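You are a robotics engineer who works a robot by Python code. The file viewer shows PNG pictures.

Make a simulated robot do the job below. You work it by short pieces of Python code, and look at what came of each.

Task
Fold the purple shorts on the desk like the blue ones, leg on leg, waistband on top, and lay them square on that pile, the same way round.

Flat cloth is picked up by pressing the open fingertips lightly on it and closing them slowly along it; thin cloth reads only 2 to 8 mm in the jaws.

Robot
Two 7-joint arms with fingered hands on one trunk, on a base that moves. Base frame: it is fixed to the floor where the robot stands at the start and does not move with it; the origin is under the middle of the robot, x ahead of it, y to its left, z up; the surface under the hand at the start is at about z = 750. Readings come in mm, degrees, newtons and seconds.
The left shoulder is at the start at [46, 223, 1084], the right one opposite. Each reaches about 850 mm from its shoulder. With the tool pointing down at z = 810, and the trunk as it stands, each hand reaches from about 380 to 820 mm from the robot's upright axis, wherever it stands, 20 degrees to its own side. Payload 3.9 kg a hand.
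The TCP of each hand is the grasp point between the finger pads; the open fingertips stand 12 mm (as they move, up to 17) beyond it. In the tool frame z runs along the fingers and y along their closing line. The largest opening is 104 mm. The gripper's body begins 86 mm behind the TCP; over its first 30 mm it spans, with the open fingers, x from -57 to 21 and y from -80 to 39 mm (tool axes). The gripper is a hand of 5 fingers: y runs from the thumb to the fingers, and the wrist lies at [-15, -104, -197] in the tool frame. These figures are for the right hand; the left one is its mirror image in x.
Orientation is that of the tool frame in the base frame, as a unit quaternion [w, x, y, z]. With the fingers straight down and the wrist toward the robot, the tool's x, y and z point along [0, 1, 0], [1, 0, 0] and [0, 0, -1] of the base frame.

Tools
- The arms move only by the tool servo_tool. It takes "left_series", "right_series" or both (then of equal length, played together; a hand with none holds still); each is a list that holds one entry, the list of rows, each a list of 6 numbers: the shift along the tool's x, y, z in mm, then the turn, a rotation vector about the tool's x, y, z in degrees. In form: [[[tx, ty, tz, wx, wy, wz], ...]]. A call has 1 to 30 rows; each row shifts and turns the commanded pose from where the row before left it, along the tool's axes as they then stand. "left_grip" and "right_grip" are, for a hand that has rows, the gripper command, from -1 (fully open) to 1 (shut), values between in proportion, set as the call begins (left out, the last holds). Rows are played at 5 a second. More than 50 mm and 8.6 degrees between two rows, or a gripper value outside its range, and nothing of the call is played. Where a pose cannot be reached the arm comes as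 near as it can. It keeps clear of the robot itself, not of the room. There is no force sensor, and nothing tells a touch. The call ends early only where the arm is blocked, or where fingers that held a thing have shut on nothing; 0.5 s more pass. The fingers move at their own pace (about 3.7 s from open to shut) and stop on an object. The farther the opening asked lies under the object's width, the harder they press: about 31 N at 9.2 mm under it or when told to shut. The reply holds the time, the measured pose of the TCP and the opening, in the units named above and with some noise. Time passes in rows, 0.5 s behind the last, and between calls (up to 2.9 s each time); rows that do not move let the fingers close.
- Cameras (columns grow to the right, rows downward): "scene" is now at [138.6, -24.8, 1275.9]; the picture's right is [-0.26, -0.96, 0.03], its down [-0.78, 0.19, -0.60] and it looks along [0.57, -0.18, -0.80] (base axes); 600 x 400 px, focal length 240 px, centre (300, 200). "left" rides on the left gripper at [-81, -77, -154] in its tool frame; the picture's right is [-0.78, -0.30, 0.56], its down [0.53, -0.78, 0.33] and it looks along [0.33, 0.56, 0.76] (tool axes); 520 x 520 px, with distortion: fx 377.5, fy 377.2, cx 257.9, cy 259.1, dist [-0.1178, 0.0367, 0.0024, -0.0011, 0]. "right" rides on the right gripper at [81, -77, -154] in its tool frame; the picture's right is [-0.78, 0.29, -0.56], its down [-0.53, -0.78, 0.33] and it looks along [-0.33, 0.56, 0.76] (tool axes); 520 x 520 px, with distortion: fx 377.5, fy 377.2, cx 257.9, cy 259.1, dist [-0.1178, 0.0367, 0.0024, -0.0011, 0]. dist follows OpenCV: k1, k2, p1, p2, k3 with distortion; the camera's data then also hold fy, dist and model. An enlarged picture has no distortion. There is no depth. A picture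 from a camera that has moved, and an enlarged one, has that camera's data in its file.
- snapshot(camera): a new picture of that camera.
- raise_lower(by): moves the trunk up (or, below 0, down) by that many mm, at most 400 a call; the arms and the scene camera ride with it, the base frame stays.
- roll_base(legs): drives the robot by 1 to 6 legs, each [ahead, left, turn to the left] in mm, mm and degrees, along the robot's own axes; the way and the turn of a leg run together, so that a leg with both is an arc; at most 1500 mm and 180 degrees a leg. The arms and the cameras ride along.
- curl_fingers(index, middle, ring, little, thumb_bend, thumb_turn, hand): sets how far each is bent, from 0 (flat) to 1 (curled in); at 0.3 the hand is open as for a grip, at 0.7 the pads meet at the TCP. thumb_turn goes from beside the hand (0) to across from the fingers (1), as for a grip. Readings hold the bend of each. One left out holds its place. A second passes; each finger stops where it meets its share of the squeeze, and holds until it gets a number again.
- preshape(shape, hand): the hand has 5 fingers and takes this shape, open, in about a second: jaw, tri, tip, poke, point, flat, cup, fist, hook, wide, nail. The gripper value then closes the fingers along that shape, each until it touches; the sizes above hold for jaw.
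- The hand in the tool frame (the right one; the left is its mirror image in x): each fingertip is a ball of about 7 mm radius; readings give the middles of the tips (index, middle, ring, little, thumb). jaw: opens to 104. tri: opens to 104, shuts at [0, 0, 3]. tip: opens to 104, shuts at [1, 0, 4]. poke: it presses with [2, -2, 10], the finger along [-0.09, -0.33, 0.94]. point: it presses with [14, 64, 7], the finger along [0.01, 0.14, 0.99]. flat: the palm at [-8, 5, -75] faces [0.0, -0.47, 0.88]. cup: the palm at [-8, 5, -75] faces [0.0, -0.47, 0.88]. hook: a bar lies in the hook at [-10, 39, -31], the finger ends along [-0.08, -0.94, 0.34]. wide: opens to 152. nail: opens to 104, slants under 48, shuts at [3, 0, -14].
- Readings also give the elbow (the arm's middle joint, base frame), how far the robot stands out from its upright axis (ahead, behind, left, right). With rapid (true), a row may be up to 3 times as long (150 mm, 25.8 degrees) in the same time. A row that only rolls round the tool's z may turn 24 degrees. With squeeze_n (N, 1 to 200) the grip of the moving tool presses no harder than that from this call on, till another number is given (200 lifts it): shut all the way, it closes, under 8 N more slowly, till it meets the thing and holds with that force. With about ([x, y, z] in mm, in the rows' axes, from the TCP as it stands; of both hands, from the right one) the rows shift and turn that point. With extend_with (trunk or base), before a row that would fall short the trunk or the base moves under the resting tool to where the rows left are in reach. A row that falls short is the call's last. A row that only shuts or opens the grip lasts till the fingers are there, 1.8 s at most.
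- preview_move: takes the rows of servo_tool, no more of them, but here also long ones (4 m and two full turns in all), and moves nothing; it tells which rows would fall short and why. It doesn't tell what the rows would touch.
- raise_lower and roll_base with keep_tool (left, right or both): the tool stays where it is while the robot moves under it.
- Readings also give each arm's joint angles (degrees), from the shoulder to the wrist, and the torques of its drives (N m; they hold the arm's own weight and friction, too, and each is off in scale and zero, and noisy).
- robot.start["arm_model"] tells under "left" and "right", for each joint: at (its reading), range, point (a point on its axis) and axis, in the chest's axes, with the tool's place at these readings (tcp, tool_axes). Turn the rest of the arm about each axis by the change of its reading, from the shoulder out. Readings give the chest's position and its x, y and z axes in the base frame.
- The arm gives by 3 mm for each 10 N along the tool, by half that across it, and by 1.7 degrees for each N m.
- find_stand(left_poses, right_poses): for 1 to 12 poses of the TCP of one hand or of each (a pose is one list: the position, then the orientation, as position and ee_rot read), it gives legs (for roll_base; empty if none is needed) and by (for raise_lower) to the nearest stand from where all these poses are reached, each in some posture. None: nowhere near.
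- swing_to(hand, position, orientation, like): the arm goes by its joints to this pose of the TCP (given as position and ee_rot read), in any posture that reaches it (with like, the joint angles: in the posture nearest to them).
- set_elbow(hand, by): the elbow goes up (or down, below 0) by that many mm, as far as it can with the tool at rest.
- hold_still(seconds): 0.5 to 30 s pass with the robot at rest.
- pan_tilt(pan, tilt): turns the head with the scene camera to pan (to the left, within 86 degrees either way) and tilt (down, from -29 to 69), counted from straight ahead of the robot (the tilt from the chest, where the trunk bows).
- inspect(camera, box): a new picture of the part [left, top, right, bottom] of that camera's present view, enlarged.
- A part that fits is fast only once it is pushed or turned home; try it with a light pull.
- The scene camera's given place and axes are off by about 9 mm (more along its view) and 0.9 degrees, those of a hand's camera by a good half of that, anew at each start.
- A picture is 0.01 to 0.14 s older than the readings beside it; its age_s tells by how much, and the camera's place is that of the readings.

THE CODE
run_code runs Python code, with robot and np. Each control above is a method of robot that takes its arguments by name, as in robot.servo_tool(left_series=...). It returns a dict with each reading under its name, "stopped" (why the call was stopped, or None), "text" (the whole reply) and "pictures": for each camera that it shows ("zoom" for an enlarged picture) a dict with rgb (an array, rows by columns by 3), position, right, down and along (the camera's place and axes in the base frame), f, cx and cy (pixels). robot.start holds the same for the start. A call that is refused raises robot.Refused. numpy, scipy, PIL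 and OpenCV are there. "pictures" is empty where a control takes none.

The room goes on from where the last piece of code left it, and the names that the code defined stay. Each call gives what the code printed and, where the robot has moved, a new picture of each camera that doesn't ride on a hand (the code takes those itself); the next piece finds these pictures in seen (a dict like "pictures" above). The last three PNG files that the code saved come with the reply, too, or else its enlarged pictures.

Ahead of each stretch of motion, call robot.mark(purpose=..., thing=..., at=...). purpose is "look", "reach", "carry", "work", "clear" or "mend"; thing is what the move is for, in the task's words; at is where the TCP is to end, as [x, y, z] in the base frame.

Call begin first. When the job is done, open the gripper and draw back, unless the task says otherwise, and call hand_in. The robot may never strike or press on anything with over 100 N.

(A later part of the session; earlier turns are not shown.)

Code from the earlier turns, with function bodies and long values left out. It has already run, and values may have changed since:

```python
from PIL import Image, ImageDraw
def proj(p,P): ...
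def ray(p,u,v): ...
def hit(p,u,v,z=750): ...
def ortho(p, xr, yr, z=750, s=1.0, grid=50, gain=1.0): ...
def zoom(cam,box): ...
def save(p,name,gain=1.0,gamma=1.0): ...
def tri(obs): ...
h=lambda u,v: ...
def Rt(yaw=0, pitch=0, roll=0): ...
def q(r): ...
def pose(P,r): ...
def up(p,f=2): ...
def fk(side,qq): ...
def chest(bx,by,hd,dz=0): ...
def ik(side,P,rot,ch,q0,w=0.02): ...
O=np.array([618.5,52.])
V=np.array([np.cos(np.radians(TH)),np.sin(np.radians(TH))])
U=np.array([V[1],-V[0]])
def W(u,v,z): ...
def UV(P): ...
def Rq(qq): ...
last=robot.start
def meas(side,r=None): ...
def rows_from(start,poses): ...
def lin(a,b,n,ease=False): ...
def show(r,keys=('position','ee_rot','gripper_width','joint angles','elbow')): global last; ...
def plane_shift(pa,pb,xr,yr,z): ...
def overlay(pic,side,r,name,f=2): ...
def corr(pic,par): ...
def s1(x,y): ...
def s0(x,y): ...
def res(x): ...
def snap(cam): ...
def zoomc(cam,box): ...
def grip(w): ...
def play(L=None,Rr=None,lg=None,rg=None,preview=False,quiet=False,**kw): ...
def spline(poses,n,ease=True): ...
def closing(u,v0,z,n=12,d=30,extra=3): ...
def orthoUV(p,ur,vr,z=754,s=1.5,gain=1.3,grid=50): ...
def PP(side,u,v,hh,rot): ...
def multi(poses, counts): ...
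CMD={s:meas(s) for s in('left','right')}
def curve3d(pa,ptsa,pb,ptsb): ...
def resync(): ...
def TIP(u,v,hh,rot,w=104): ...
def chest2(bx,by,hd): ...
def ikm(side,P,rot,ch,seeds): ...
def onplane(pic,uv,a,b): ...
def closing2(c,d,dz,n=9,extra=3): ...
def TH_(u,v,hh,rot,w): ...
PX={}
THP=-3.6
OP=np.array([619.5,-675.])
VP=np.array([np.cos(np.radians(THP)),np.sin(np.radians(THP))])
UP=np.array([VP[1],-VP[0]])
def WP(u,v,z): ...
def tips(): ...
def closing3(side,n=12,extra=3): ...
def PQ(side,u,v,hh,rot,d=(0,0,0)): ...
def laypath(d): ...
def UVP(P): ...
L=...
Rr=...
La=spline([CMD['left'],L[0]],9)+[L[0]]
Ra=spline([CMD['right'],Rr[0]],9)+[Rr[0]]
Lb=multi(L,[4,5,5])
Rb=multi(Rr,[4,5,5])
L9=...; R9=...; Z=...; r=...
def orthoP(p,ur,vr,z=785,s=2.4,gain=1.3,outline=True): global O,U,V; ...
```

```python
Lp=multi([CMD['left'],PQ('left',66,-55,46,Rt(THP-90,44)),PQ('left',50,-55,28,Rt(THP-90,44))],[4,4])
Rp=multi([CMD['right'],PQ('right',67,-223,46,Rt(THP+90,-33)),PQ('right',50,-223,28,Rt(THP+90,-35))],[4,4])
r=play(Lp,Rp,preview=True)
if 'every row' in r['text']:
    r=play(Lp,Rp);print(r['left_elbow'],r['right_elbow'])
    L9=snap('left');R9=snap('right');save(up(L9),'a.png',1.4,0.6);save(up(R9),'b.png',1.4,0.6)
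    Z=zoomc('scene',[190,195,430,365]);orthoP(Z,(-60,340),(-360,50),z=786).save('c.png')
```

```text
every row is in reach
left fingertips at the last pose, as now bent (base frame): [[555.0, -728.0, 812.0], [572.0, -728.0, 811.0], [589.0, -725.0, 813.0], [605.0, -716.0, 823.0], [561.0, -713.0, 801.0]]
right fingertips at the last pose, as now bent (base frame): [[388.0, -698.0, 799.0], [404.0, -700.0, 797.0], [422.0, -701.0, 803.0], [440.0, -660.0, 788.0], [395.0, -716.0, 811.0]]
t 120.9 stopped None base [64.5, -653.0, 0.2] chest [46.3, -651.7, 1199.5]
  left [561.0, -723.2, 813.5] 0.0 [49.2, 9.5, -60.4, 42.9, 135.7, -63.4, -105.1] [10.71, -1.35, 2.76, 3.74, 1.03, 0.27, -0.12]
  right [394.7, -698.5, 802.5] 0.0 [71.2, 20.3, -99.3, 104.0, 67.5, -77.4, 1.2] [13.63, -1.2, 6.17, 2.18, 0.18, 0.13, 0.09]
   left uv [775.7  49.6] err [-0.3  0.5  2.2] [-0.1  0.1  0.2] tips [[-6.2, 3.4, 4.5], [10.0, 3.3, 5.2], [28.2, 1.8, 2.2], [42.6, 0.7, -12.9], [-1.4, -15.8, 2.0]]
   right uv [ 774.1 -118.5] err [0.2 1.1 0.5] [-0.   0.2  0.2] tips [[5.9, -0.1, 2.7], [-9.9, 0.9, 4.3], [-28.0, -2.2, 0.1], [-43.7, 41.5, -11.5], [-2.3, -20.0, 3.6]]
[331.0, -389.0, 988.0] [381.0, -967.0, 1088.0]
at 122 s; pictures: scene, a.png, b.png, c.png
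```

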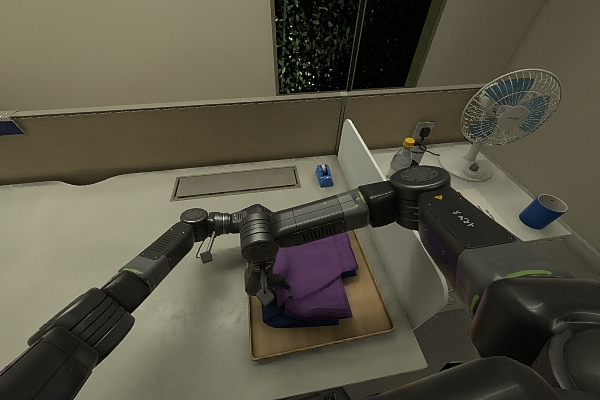

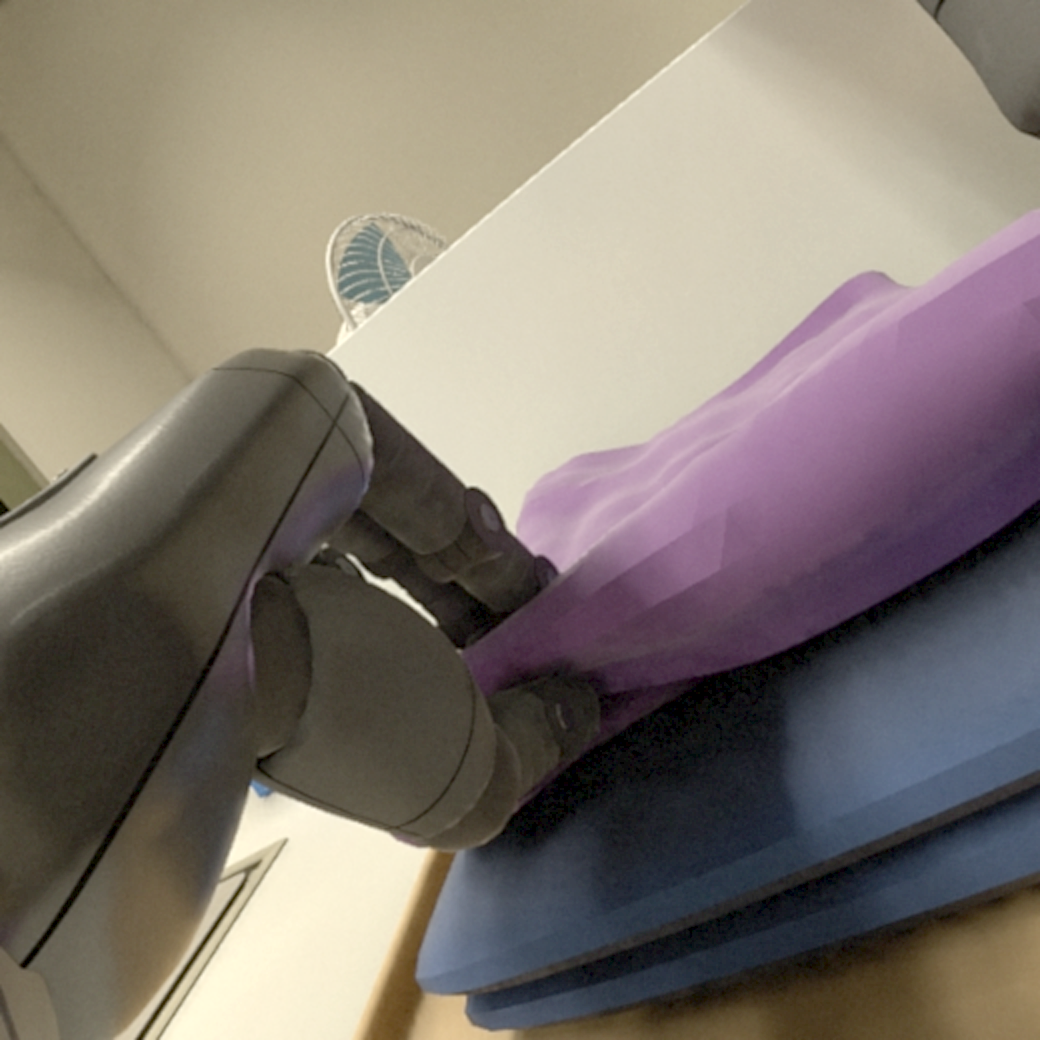

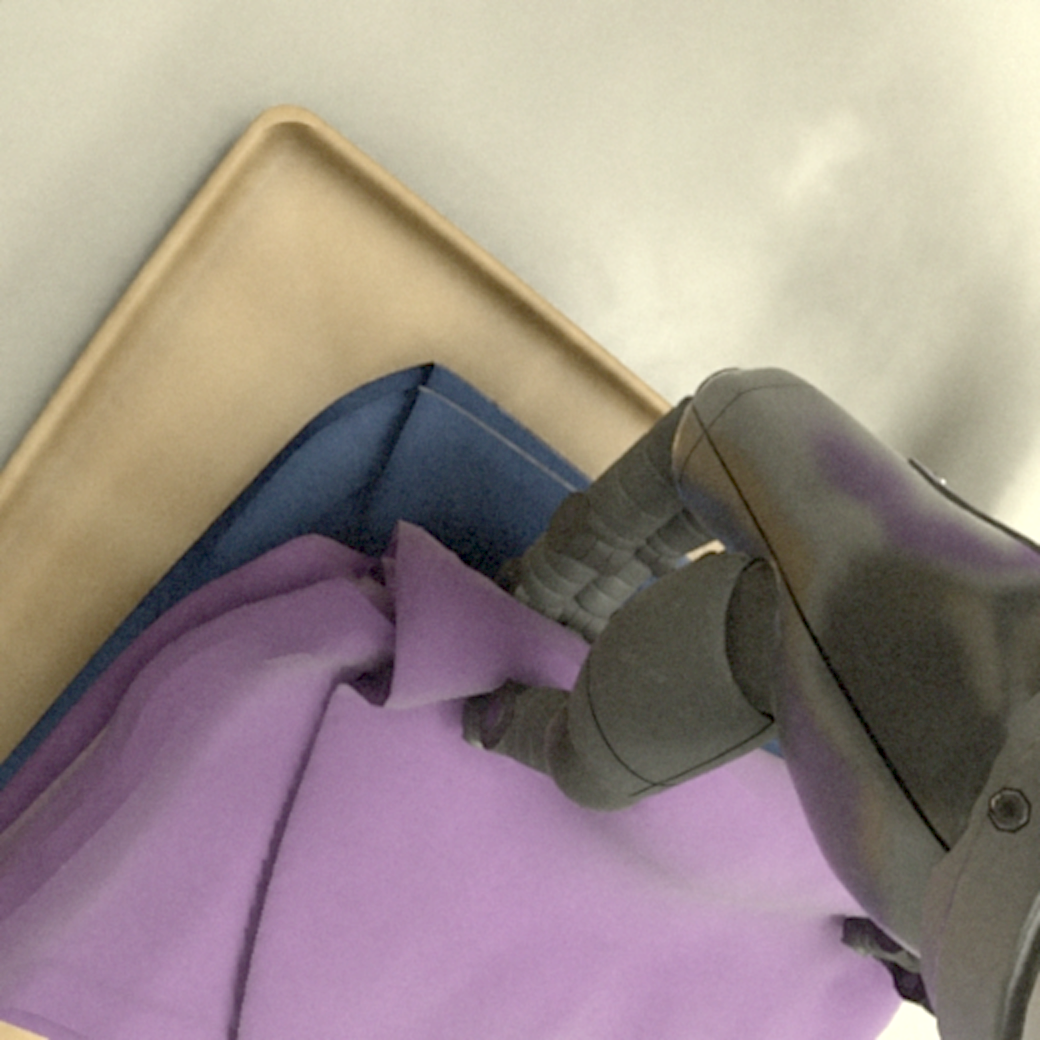

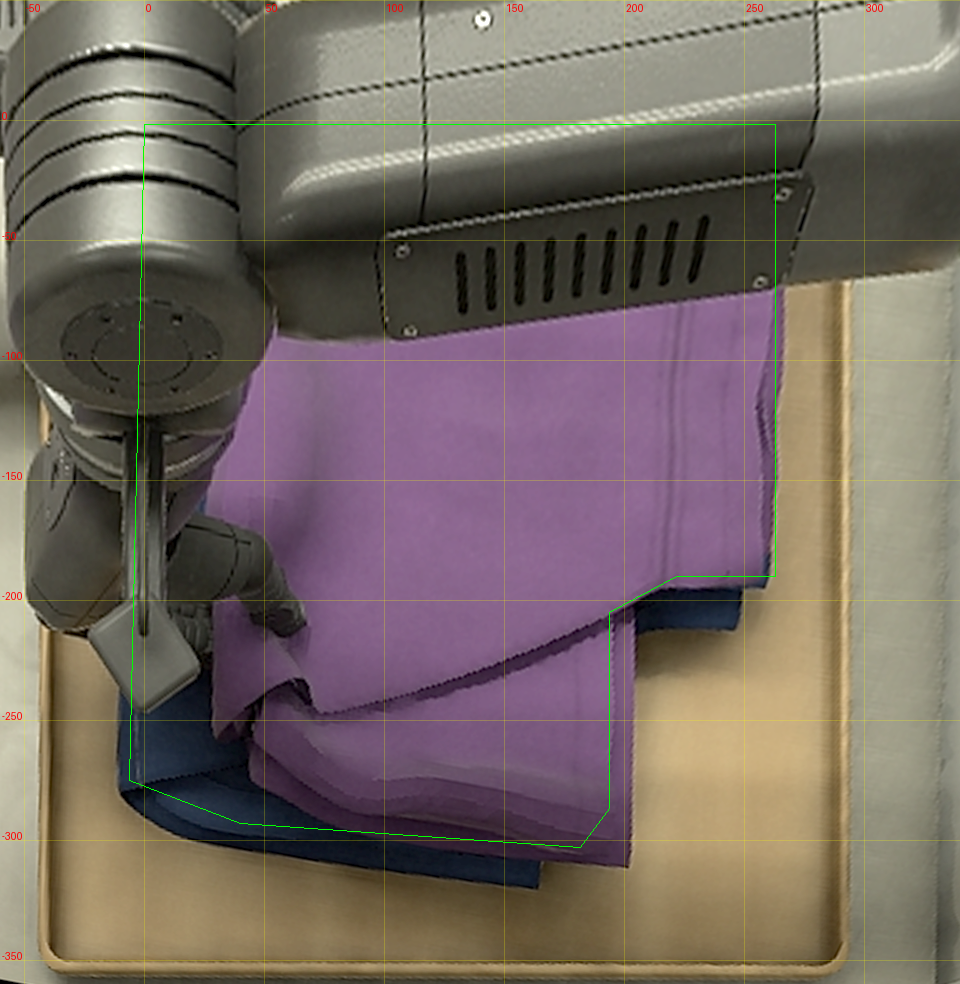

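```python
robot.mark(purpose='clear',thing='let go of the purple shorts on the pile, smoothing the fold',at=list(WP(-45,-223,830)))
def INL(u,v,hh,pit,w): rot=Rt(THP-90,pit);return (WP(u,v,777+hh)-rot.apply([0,w/2+7,4]),rot)
def INR(u,v,hh,pit,w): rot=Rt(THP+90,-pit);return (WP(u,v,777+hh)-rot.apply([0,-(w/2+7),3.5]),rot)
def tipsP(): print([ (s[0],UVP(meas(s)[0]+meas(s)[1].apply(t)).round().tolist(),round(float((meas(s)[0]+meas(s)[1].apply(t))[2]-777),1)) for s in('left','right') for t in last[s+'_fingertips']])
tipsP()
Lp=multi([CMD['left'],INL(58,-55,36,26,24),INL(56,-55,32,10,52)],[5,5])
Rp=multi([CMD['right'],INR(61,-223,36,20,26),INR(58,-223,32,8,54)],[5,5])
r=play(Lp,Rp,preview=True)
if 'every row' in r['text']:
    r=play(Lp,Rp,lg=grip(58),rg=grip(58));tipsP()
    L9=snap('left');R9=snap('right');save(up(L9),'a.png',1.4,0.6);save(up(R9),'b.png',1.4,0.6)
    Z=zoomc('scene',[190,195,430,365]);orthoP(Z,(-60,340),(-360,50),z=786).save('c.png')
```

```text
[('l', [57.0, -62.0], 35.6), ('l', [58.0, -45.0], 35.0), ('l', [54.0, -27.0], 36.1), ('l', [43.0, -13.0], 46.2), ('l', [42.0, -57.0], 24.1), ('r', [39.0, -229.0], 23.4), ('r', [39.0, -213.0], 21.4), ('r', [39.0, -195.0], 26.6), ('r', [-3.0, -179.0], 10.9), ('r', [56.0, -220.0], 34.0)]
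every row is in reach
left fingertips at the last pose, as now bent (base frame): [[557.0, -697.0, 805.0], [574.0, -697.0, 804.0], [591.0, -697.0, 807.0], [606.0, -694.0, 822.0], [563.0, -678.0, 804.0]]
right fingertips at the last pose, as now bent (base frame): [[389.0, -682.0, 804.0], [405.0, -683.0, 803.0], [423.0, -687.0, 808.0], [441.0, -643.0, 814.0], [396.0, -703.0, 807.0]]
t 125.5 stopped None base [64.5, -653.0, 0.2] chest [46.4, -652.2, 1199.5]
  left [563.0, -692.8, 808.8] 57.4 [65.3, 16.0, -84.2, 62.0, 112.8, -50.1, -68.1] [11.84, -0.13, 4.29, 2.2, 0.91, 0.3, -0.12]
  right [395.4, -682.4, 807.4] 58.5 [63.8, 35.9, -92.4, 112.6, 65.9, -53.4, -8.3] [12.33, 0.05, 6.22, 3.0, 0.06, 0.63, 0.04]
   left uv [745.4  47.4] err [-0.2  1.5  1.6] [-0.3  0.  -0.1] tips [[-6.3, 37.3, 4.3], [11.5, 35.6, 4.4], [26.7, 36.3, 0.1], [43.1, 39.0, -11.8], [0.2, -36.7, 2.7]]
   right uv [ 758.1 -120. ] err [-0.   2.4 -0.3] [-0.3 -0.1  0. ] tips [[6.0, 36.2, 4.5], [-11.1, 36.1, 4.4], [-28.7, 35.4, -0.1], [-42.5, 38.4, -12.0], [0.4, -37.3, 2.7]]
[('l', [59.0, -62.0], 34.3), ('l', [57.0, -44.0], 33.9), ('l', [57.0, -29.0], 38.2), ('l', [58.0, -12.0], 50.4), ('l', [-14.0, -55.0], 22.6), ('r', [-14.0, -229.0], 20.7), ('r', [-14.0, -212.0], 20.9), ('r', [-14.0, -195.0], 25.5), ('r', [-18.0, -181.0], 36.9), ('r', [59.0, -224.0], 33.1)]
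at 126 s; pictures: scene, a.png, b.png, c.png
```

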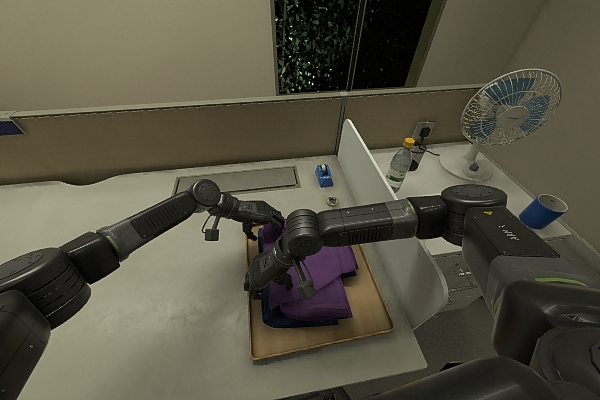

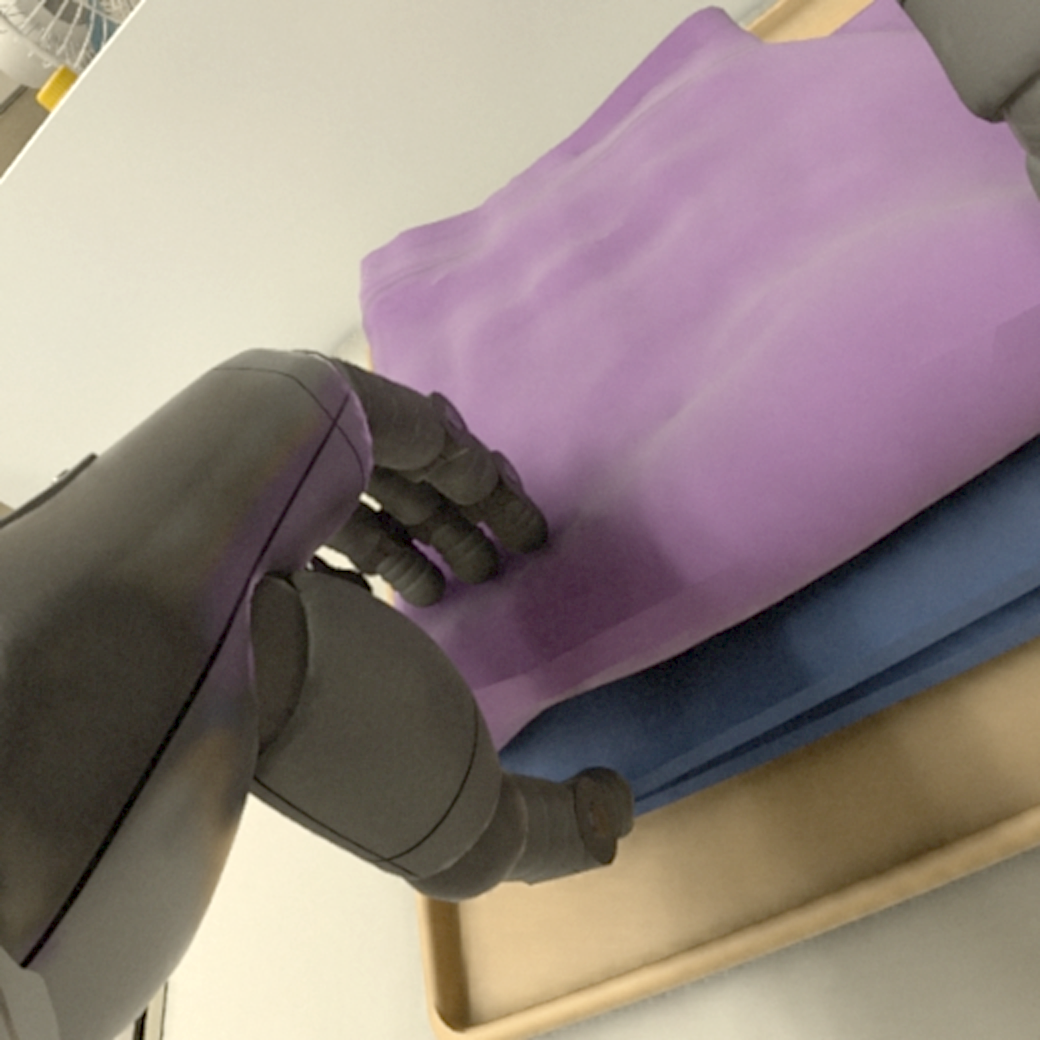

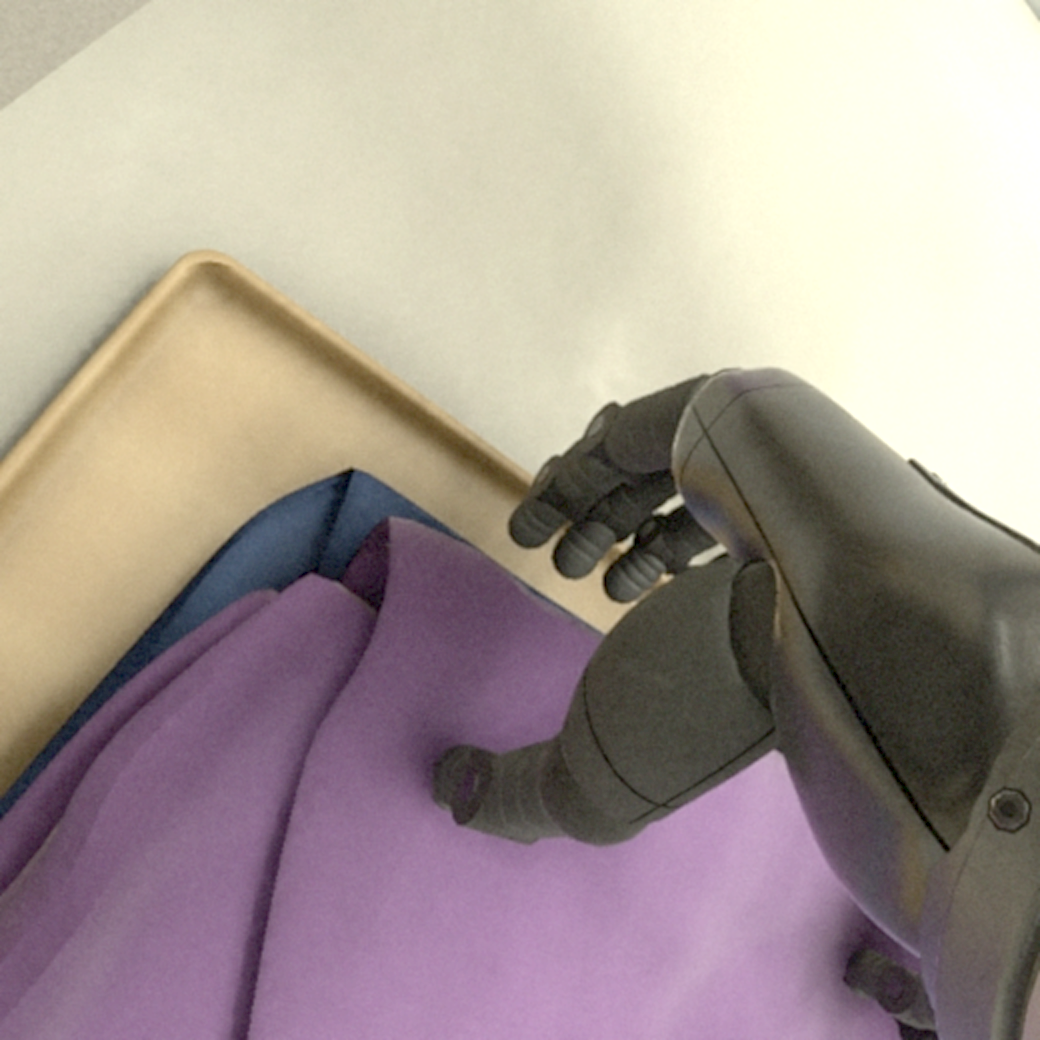

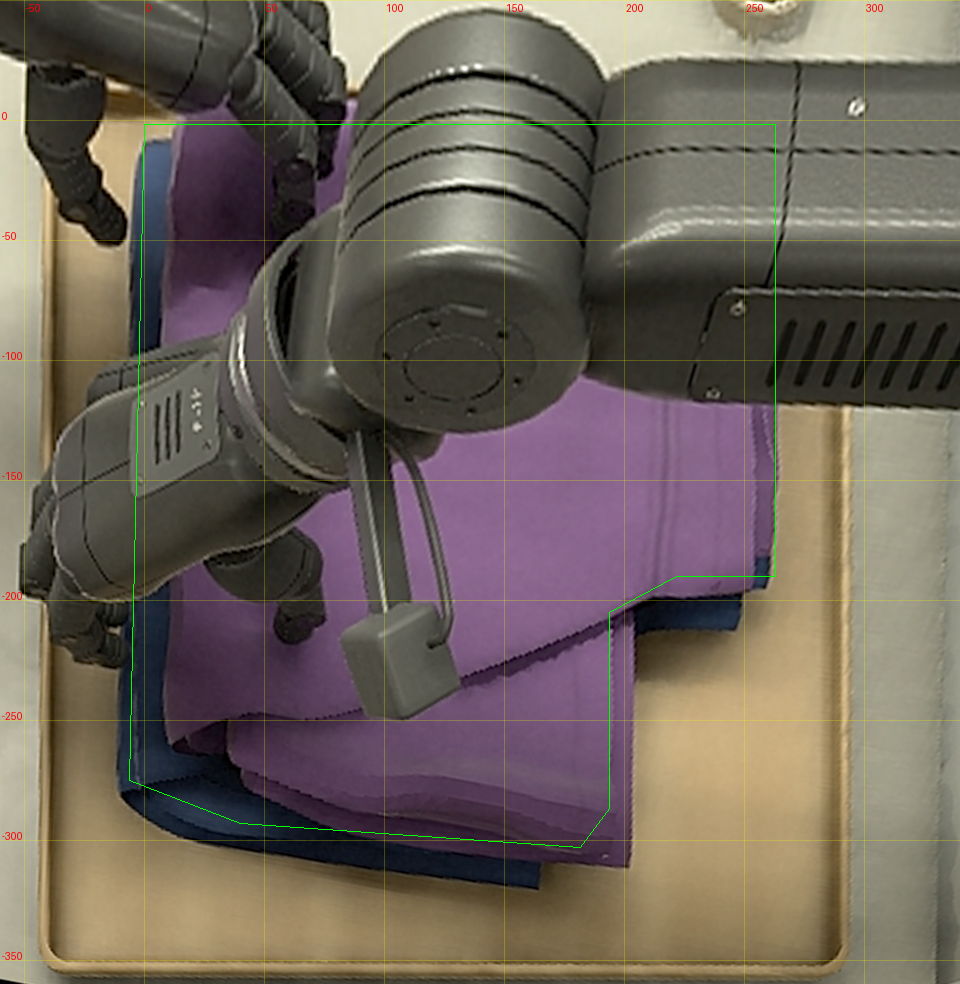

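```python
Lp=multi([CMD['left'],INL(54,-53,19,0,58),INL(25,-48,17,-2,58),INL(2,-45,17,-2,58)],[3,5,4])
Rp=multi([CMD['right'],INR(54,-228,19,0,58),INR(25,-240,17,-2,58),INR(2,-246,17,-2,58)],[3,5,4])
r=play(Lp,Rp,preview=True)
if 'every row' in r['text']:
    r=play(Lp,Rp);tipsP()
    L9=snap('left');R9=snap('right');save(up(L9),'a.png',1.4,0.6);save(up(R9),'b.png',1.4,0.6)
    Z=zoomc('scene',[190,195,430,365]);orthoP(Z,(-60,340),(-360,50),z=786).save('c.png')
```

```text
every row is in reach
left fingertips at the last pose, as now bent (base frame): [[568.0, -672.0, 796.0], [585.0, -673.0, 796.0], [601.0, -675.0, 800.0], [617.0, -679.0, 812.0], [579.0, -600.0, 799.0]]
right fingertips at the last pose, as now bent (base frame): [[372.0, -587.0, 796.0], [389.0, -589.0, 796.0], [406.0, -590.0, 800.0], [421.0, -588.0, 812.0], [374.0, -662.0, 794.0]]
t 128.5 stopped None base [64.5, -652.9, 0.2] chest [46.1, -652.1, 1199.4]
  left [576.7, -636.1, 801.4] 56.3 [70.9, 17.7, -90.9, 61.6, 107.9, -54.2, -62.5] [12.21, -0.56, 3.64, 2.0, 0.46, 0.4, 0.02]
  right [375.8, -623.3, 798.8] 56.6 [57.7, 32.1, -91.2, 111.8, 59.8, -44.5, -5.7] [11.74, 0.0, 6.23, 3.05, -0.1, 0.73, 0.0]
   left uv [687.3  53.2] err [-0.   2.3  2.1] [-0.   0.2 -0.1] tips [[-5.6, 35.4, 4.1], [11.5, 35.6, 4.4], [26.7, 36.3, 0.1], [43.1, 39.0, -11.8], [0.2, -36.7, 2.7]]
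   right uv [ 702.2 -147.6] err [-0.3  2.5  0. ] [-0.1 -0.1  0.2] tips [[6.0, 36.2, 4.5], [-11.1, 36.1, 4.4], [-28.7, 35.4, -0.1], [-42.5, 38.4, -12.0], [2.0, -35.4, 2.5]]
[('l', [-1.0, -51.0], 19.1), ('l', [-1.0, -34.0], 18.8), ('l', [0.0, -19.0], 23.0), ('l', [3.0, -2.0], 34.7), ('l', [-73.0, -45.0], 22.9), ('r', [-73.0, -253.0], 18.5), ('r', [-73.0, -235.0], 18.6), ('r', [-72.0, -218.0], 23.1), ('r', [-74.0, -204.0], 35.1), ('r', [-1.0, -248.0], 18.1)]
at 129 s; pictures: scene, a.png, b.png, c.png
```

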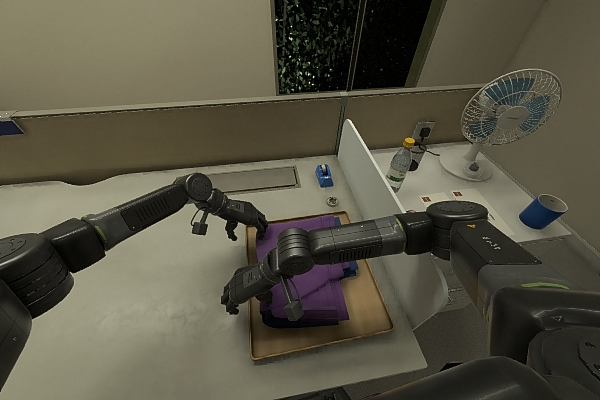

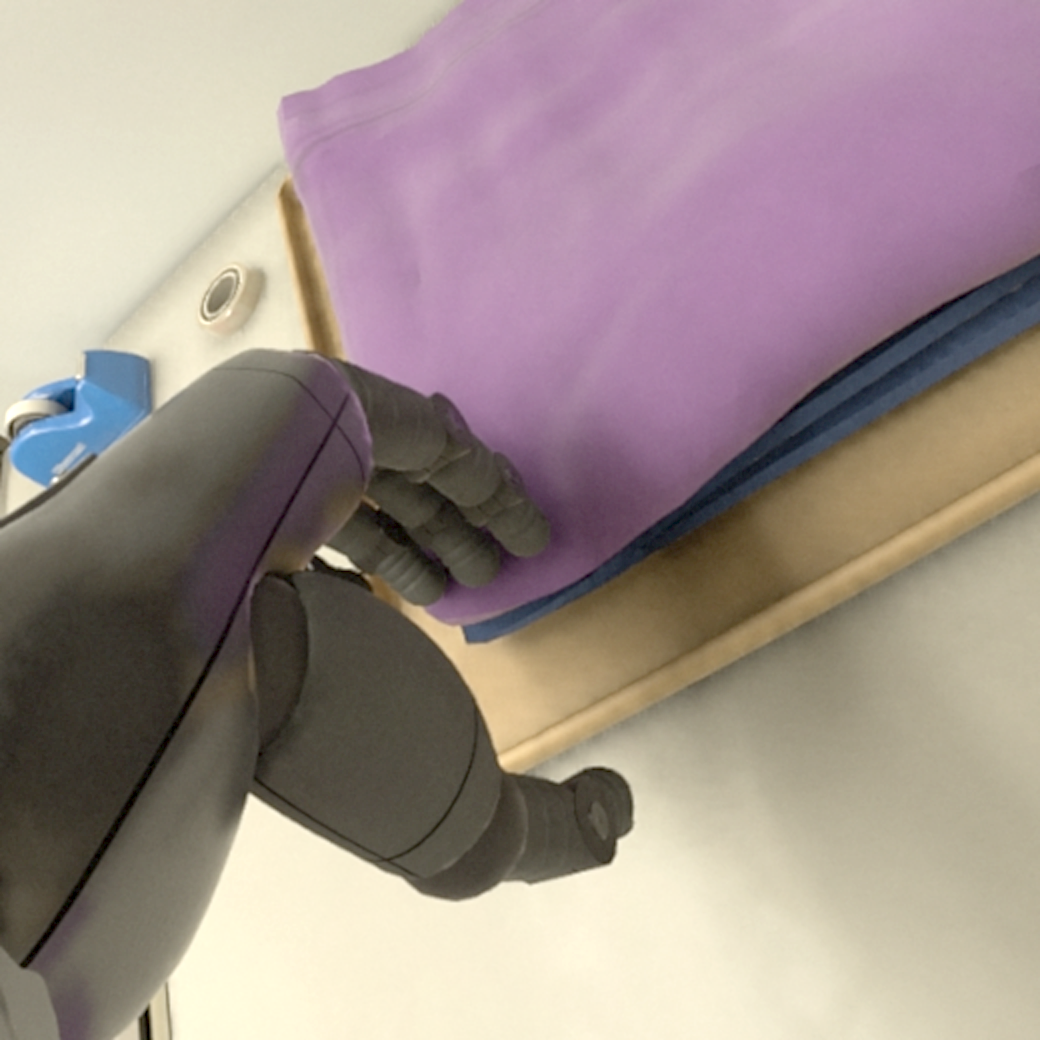

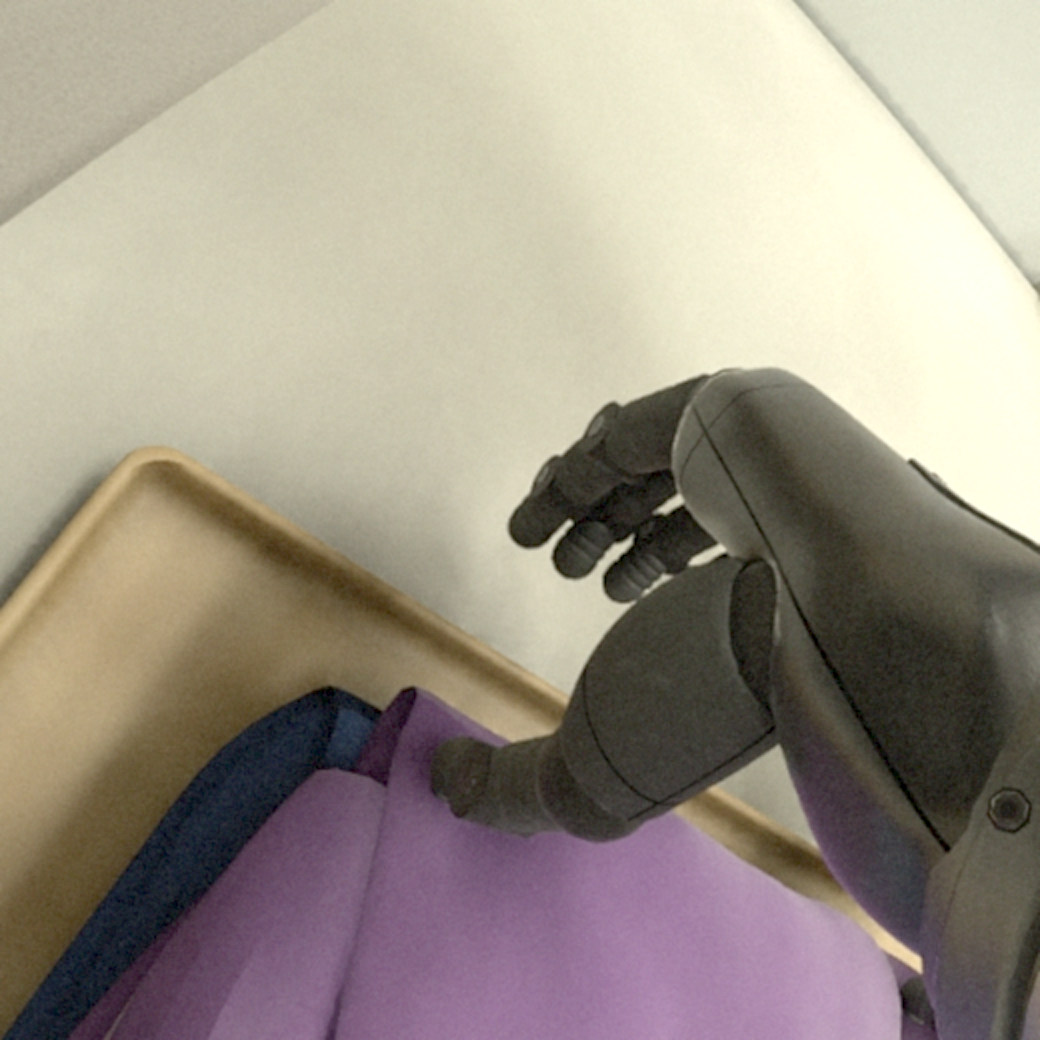

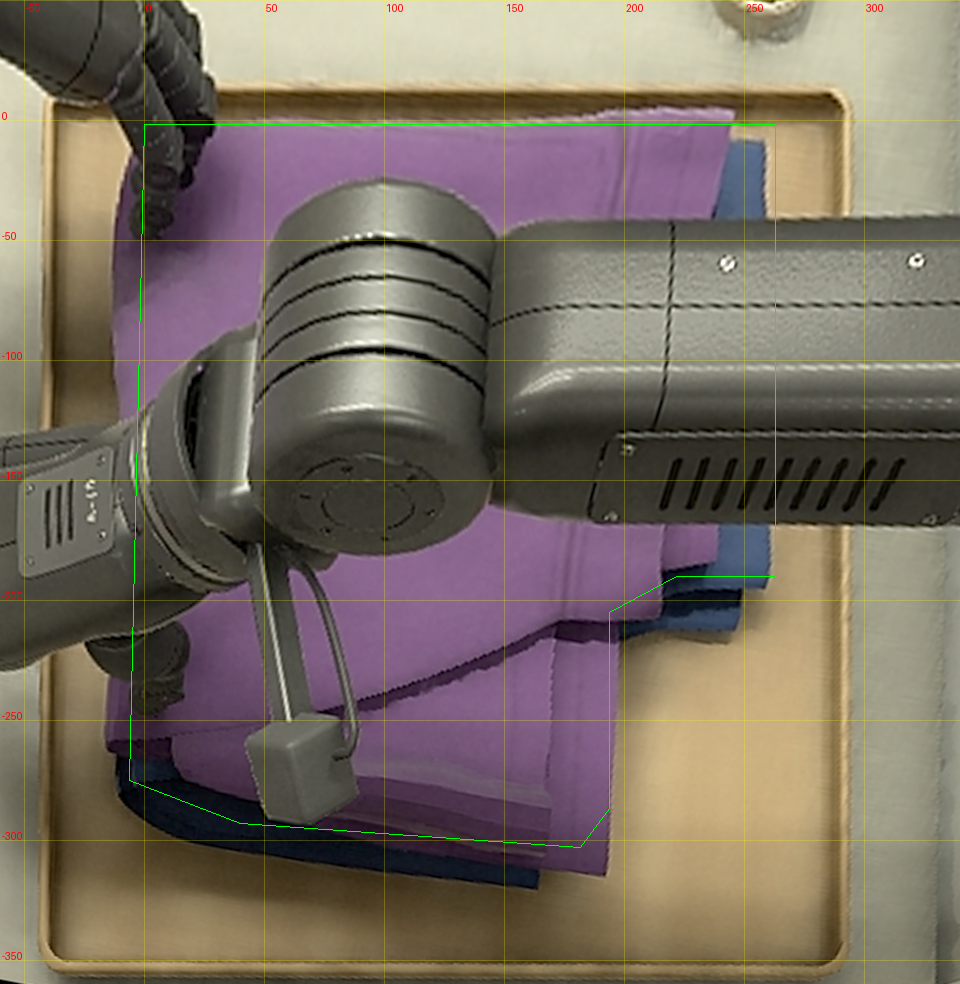

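```python
robot.mark(purpose='mend',thing='draw the top layers of the purple shorts back square on the pile',at=list(WP(135,-178,800)))
Lp=multi([CMD['left'],INL(4,-45,42,-4,58),INL(90,-45,52,-10,58),INL(135,-45,36,-12,58)],[2,4,3])
Rp=multi([CMD['right'],INR(4,-243,42,-4,58),INR(85,-198,52,-10,58),INR(130,-182,36,-12,58)],[2,4,3])
r=play(Lp,Rp,preview=True)
if 'every row' in r['text']:
    r=play(Lp,Rp);tipsP();print(r['right_elbow'])
    L9=snap('left');R9=snap('right');save(up(L9),'a.png',1.4,0.6);save(up(R9),'b.png',1.4,0.6)
    Z=zoomc('scene',[190,195,430,365]);orthoP(Z,(-60,340),(-360,50),z=786).save('c.png')
```

```text
every row is in reach
left fingertips at the last pose, as now bent (base frame): [[560.0, -804.0, 814.0], [576.0, -806.0, 815.0], [593.0, -809.0, 818.0], [609.0, -814.0, 830.0], [571.0, -734.0, 831.0]]
right fingertips at the last pose, as now bent (base frame): [[428.0, -721.0, 827.0], [445.0, -722.0, 827.0], [462.0, -724.0, 831.0], [477.0, -724.0, 844.0], [430.0, -792.0, 813.0]]
t 131.2 stopped None base [64.5, -653.0, 0.2] chest [46.1, -654.6, 1199.4]
  left [568.2, -771.6, 826.1] 57.7 [75.8, -7.1, -94.5, 44.8, 99.4, -59.3, -47.6] [12.39, -2.13, 3.3, 1.6, 0.35, 0.65, -0.01]
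  right [431.5, -757.9, 823.9] 58.5 [56.4, 54.9, -83.8, 107.7, 103.3, -36.9, -55.0] [12.03, 3.37, 6.6, 2.64, 0.4, 0.39, 0.07]
   left uv [822.7  63.4] err [-0.1  1.   1.7] [ 0.1  0.2 -0.1] tips [[-5.9, 35.9, 3.7], [10.9, 36.3, 2.8], [26.7, 36.3, 0.1], [43.1, 39.0, -11.8], [0.2, -36.7, 2.7]]
   right uv [827.9 -73.9] err [-0.4  1.  -0. ] [ 0.3 -0.2  0. ] tips [[6.0, 36.2, 4.5], [-11.1, 36.1, 4.4], [-28.7, 35.4, -0.1], [-42.5, 38.4, -12.0], [0.2, -37.5, 3.2]]
[('l', [134.0, -51.0], 38.0), ('l', [135.0, -34.0], 38.8), ('l', [135.0, -18.0], 41.3), ('l', [140.0, -2.0], 52.4), ('l', [63.0, -45.0], 54.1), ('r', [58.0, -188.0], 50.2), ('r', [58.0, -171.0], 50.3), ('r', [60.0, -154.0], 54.6), ('r', [60.0, -140.0], 66.9), ('r', [130.0, -183.0], 35.8)]
[258.0, -1129.0, 1083.0]
at 131 s; pictures: scene, a.png, b.png, c.png
```

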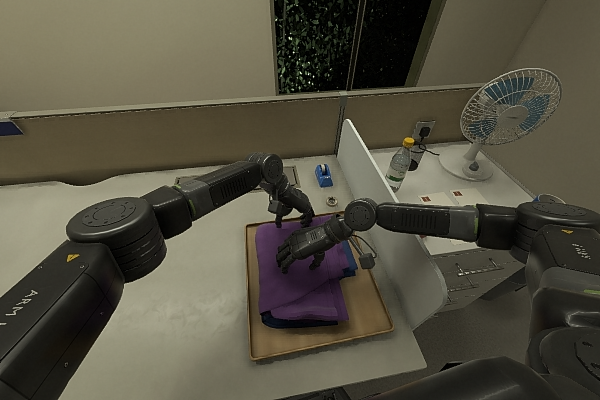

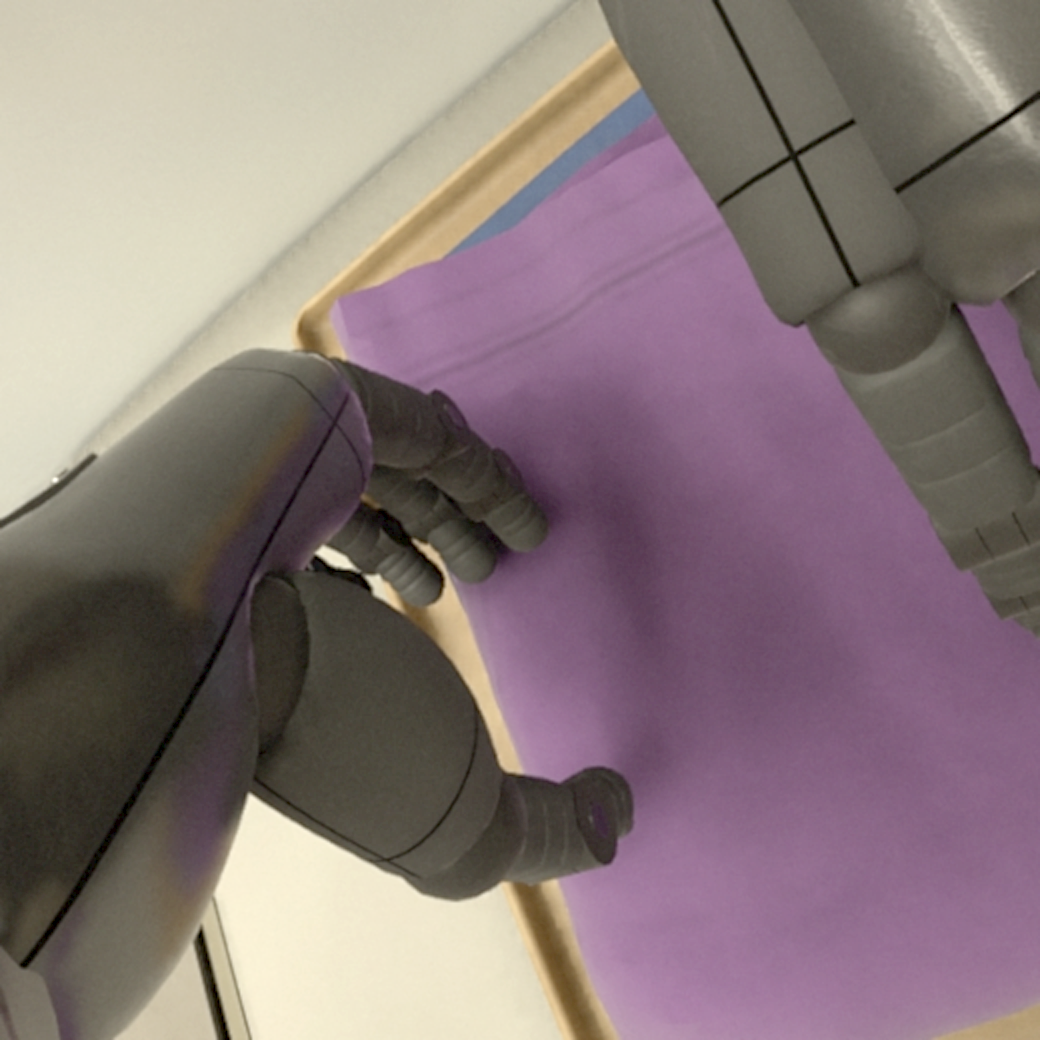

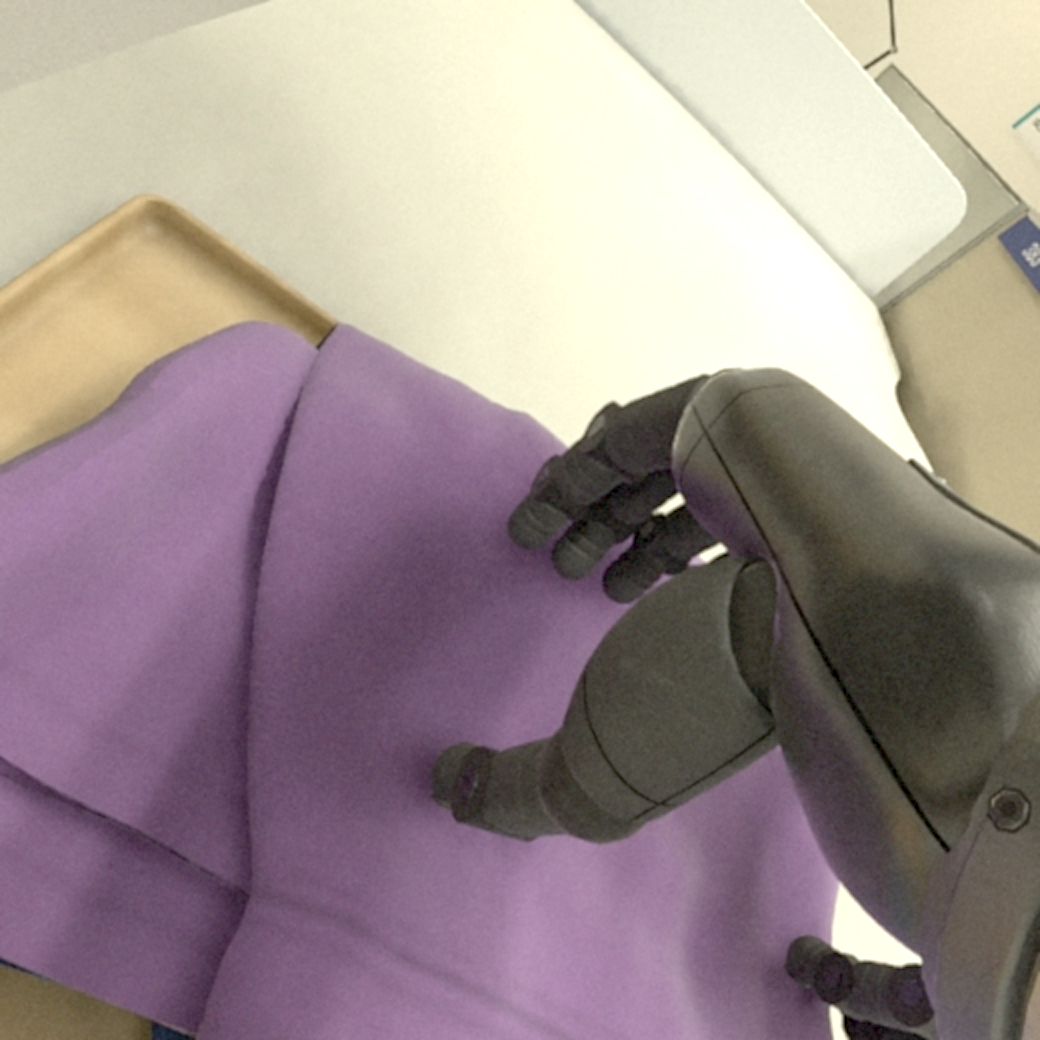

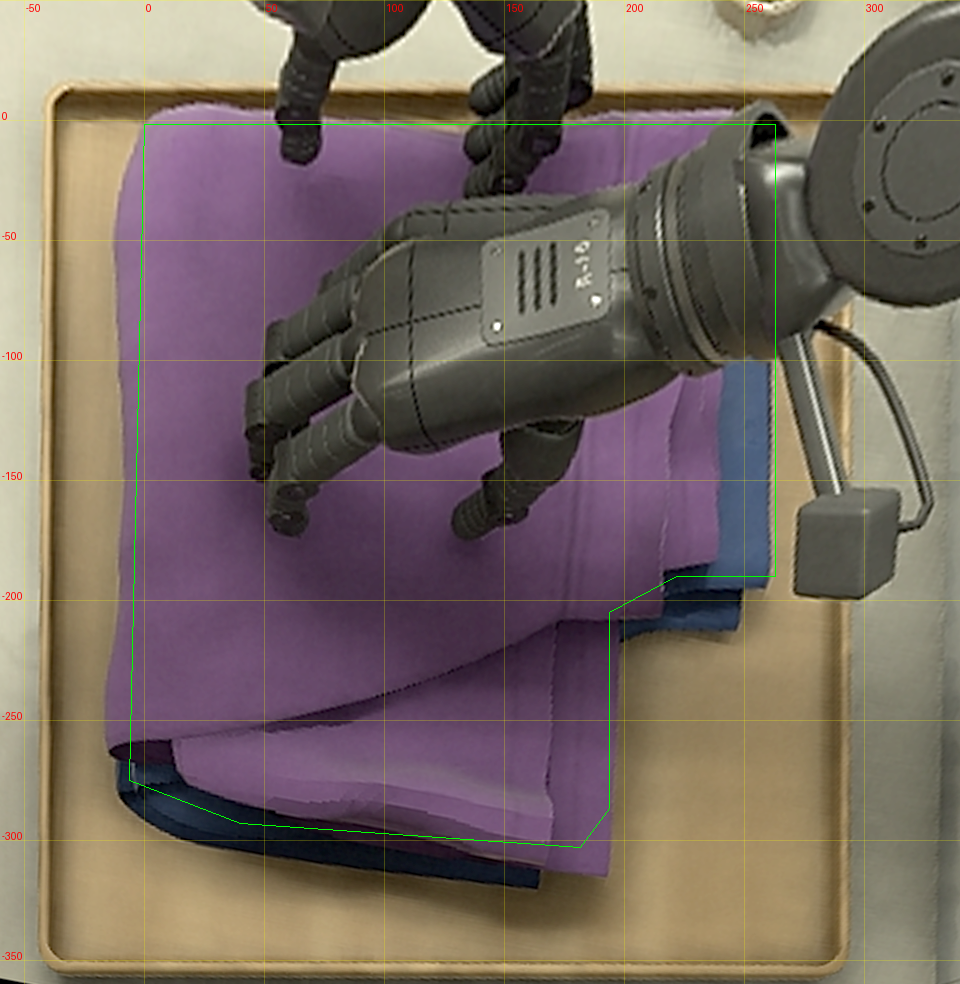

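```python
def FR(u,v,hh,pit=15,w=58): rot=Rt(THP+90,-pit);return (WP(u,v,777+hh)-rot.apply([0,(w/2+7),4.4]),rot)
Lp=multi([CMD['left'],INL(137,-52,30,-9,58),INL(138,-56,14,-8,58),INL(148,-56,14,-8,58)],[5,3,5])
Rp=multi([CMD['right'],FR(125,-190,32),FR(130,-190,15),FR(150,-186,15)],[5,3,5])
r=play(Lp,Rp,preview=True)
if 'every row' in r['text']:
    r=play(Lp,Rp);tipsP();print(r['right_elbow'])
    L9=snap('left');R9=snap('right');save(up(L9),'a.png',1.4,0.6);save(up(R9),'b.png',1.4,0.6)
    Z=zoomc('scene',[190,195,430,365]);orthoP(Z,(-60,340),(-360,50),z=786).save('c.png')
```

```text
every row is in reach
left fingertips at the last pose, as now bent (base frame): [[548.0, -817.0, 793.0], [565.0, -818.0, 794.0], [581.0, -821.0, 797.0], [597.0, -825.0, 808.0], [559.0, -745.0, 804.0]]
right fingertips at the last pose, as now bent (base frame): [[419.0, -811.0, 792.0], [436.0, -812.0, 792.0], [453.0, -812.0, 796.0], [468.0, -807.0, 807.0], [420.0, -881.0, 812.0]]
t 134.3 stopped None base [64.5, -653.0, 0.2] chest [45.7, -653.1, 1199.6]
  left [556.2, -782.4, 801.8] 57.1 [71.8, -6.3, -93.0, 45.9, 98.7, -55.1, -49.1] [11.23, -4.45, 3.41, 1.86, 0.47, 0.52, 0.03]
  right [422.0, -843.2, 806.2] 58.0 [66.8, 56.0, -92.9, 111.6, 80.0, -54.4, -32.3] [11.36, 4.53, 5.53, 0.48, -0.11, -0.34, -0.05]
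   left uv [835.  53.] err [-0.3  1.8  1.8] [-0.1  0.3  0.1] tips [[-5.5, 34.2, 3.8], [11.0, 35.5, 4.9], [26.7, 36.3, 0.1], [43.1, 39.0, -11.8], [0.2, -36.7, 2.7]]
   right uv [913.7 -71.6] err [-0.3  3.4  0.6] [ 0.3 -0.2  0.2] tips [[6.0, 36.2, 4.5], [-11.1, 36.7, 4.3], [-28.3, 37.2, 0.1], [-42.5, 38.4, -12.0], [0.2, -37.5, 3.2]]
[('l', [145.0, -62.0], 16.4), ('l', [146.0, -45.0], 15.0), ('l', [147.0, -30.0], 19.6), ('l', [151.0, -13.0], 30.9), ('l', [74.0, -56.0], 27.2), ('r', [146.0, -193.0], 15.6), ('r', [146.0, -175.0], 15.8), ('r', [144.0, -158.0], 19.8), ('r', [140.0, -144.0], 31.2), ('r', [217.0, -187.0], 35.6)]
[270.0, -1133.0, 1115.0]
at 135 s; pictures: scene, a.png, b.png, c.png
```

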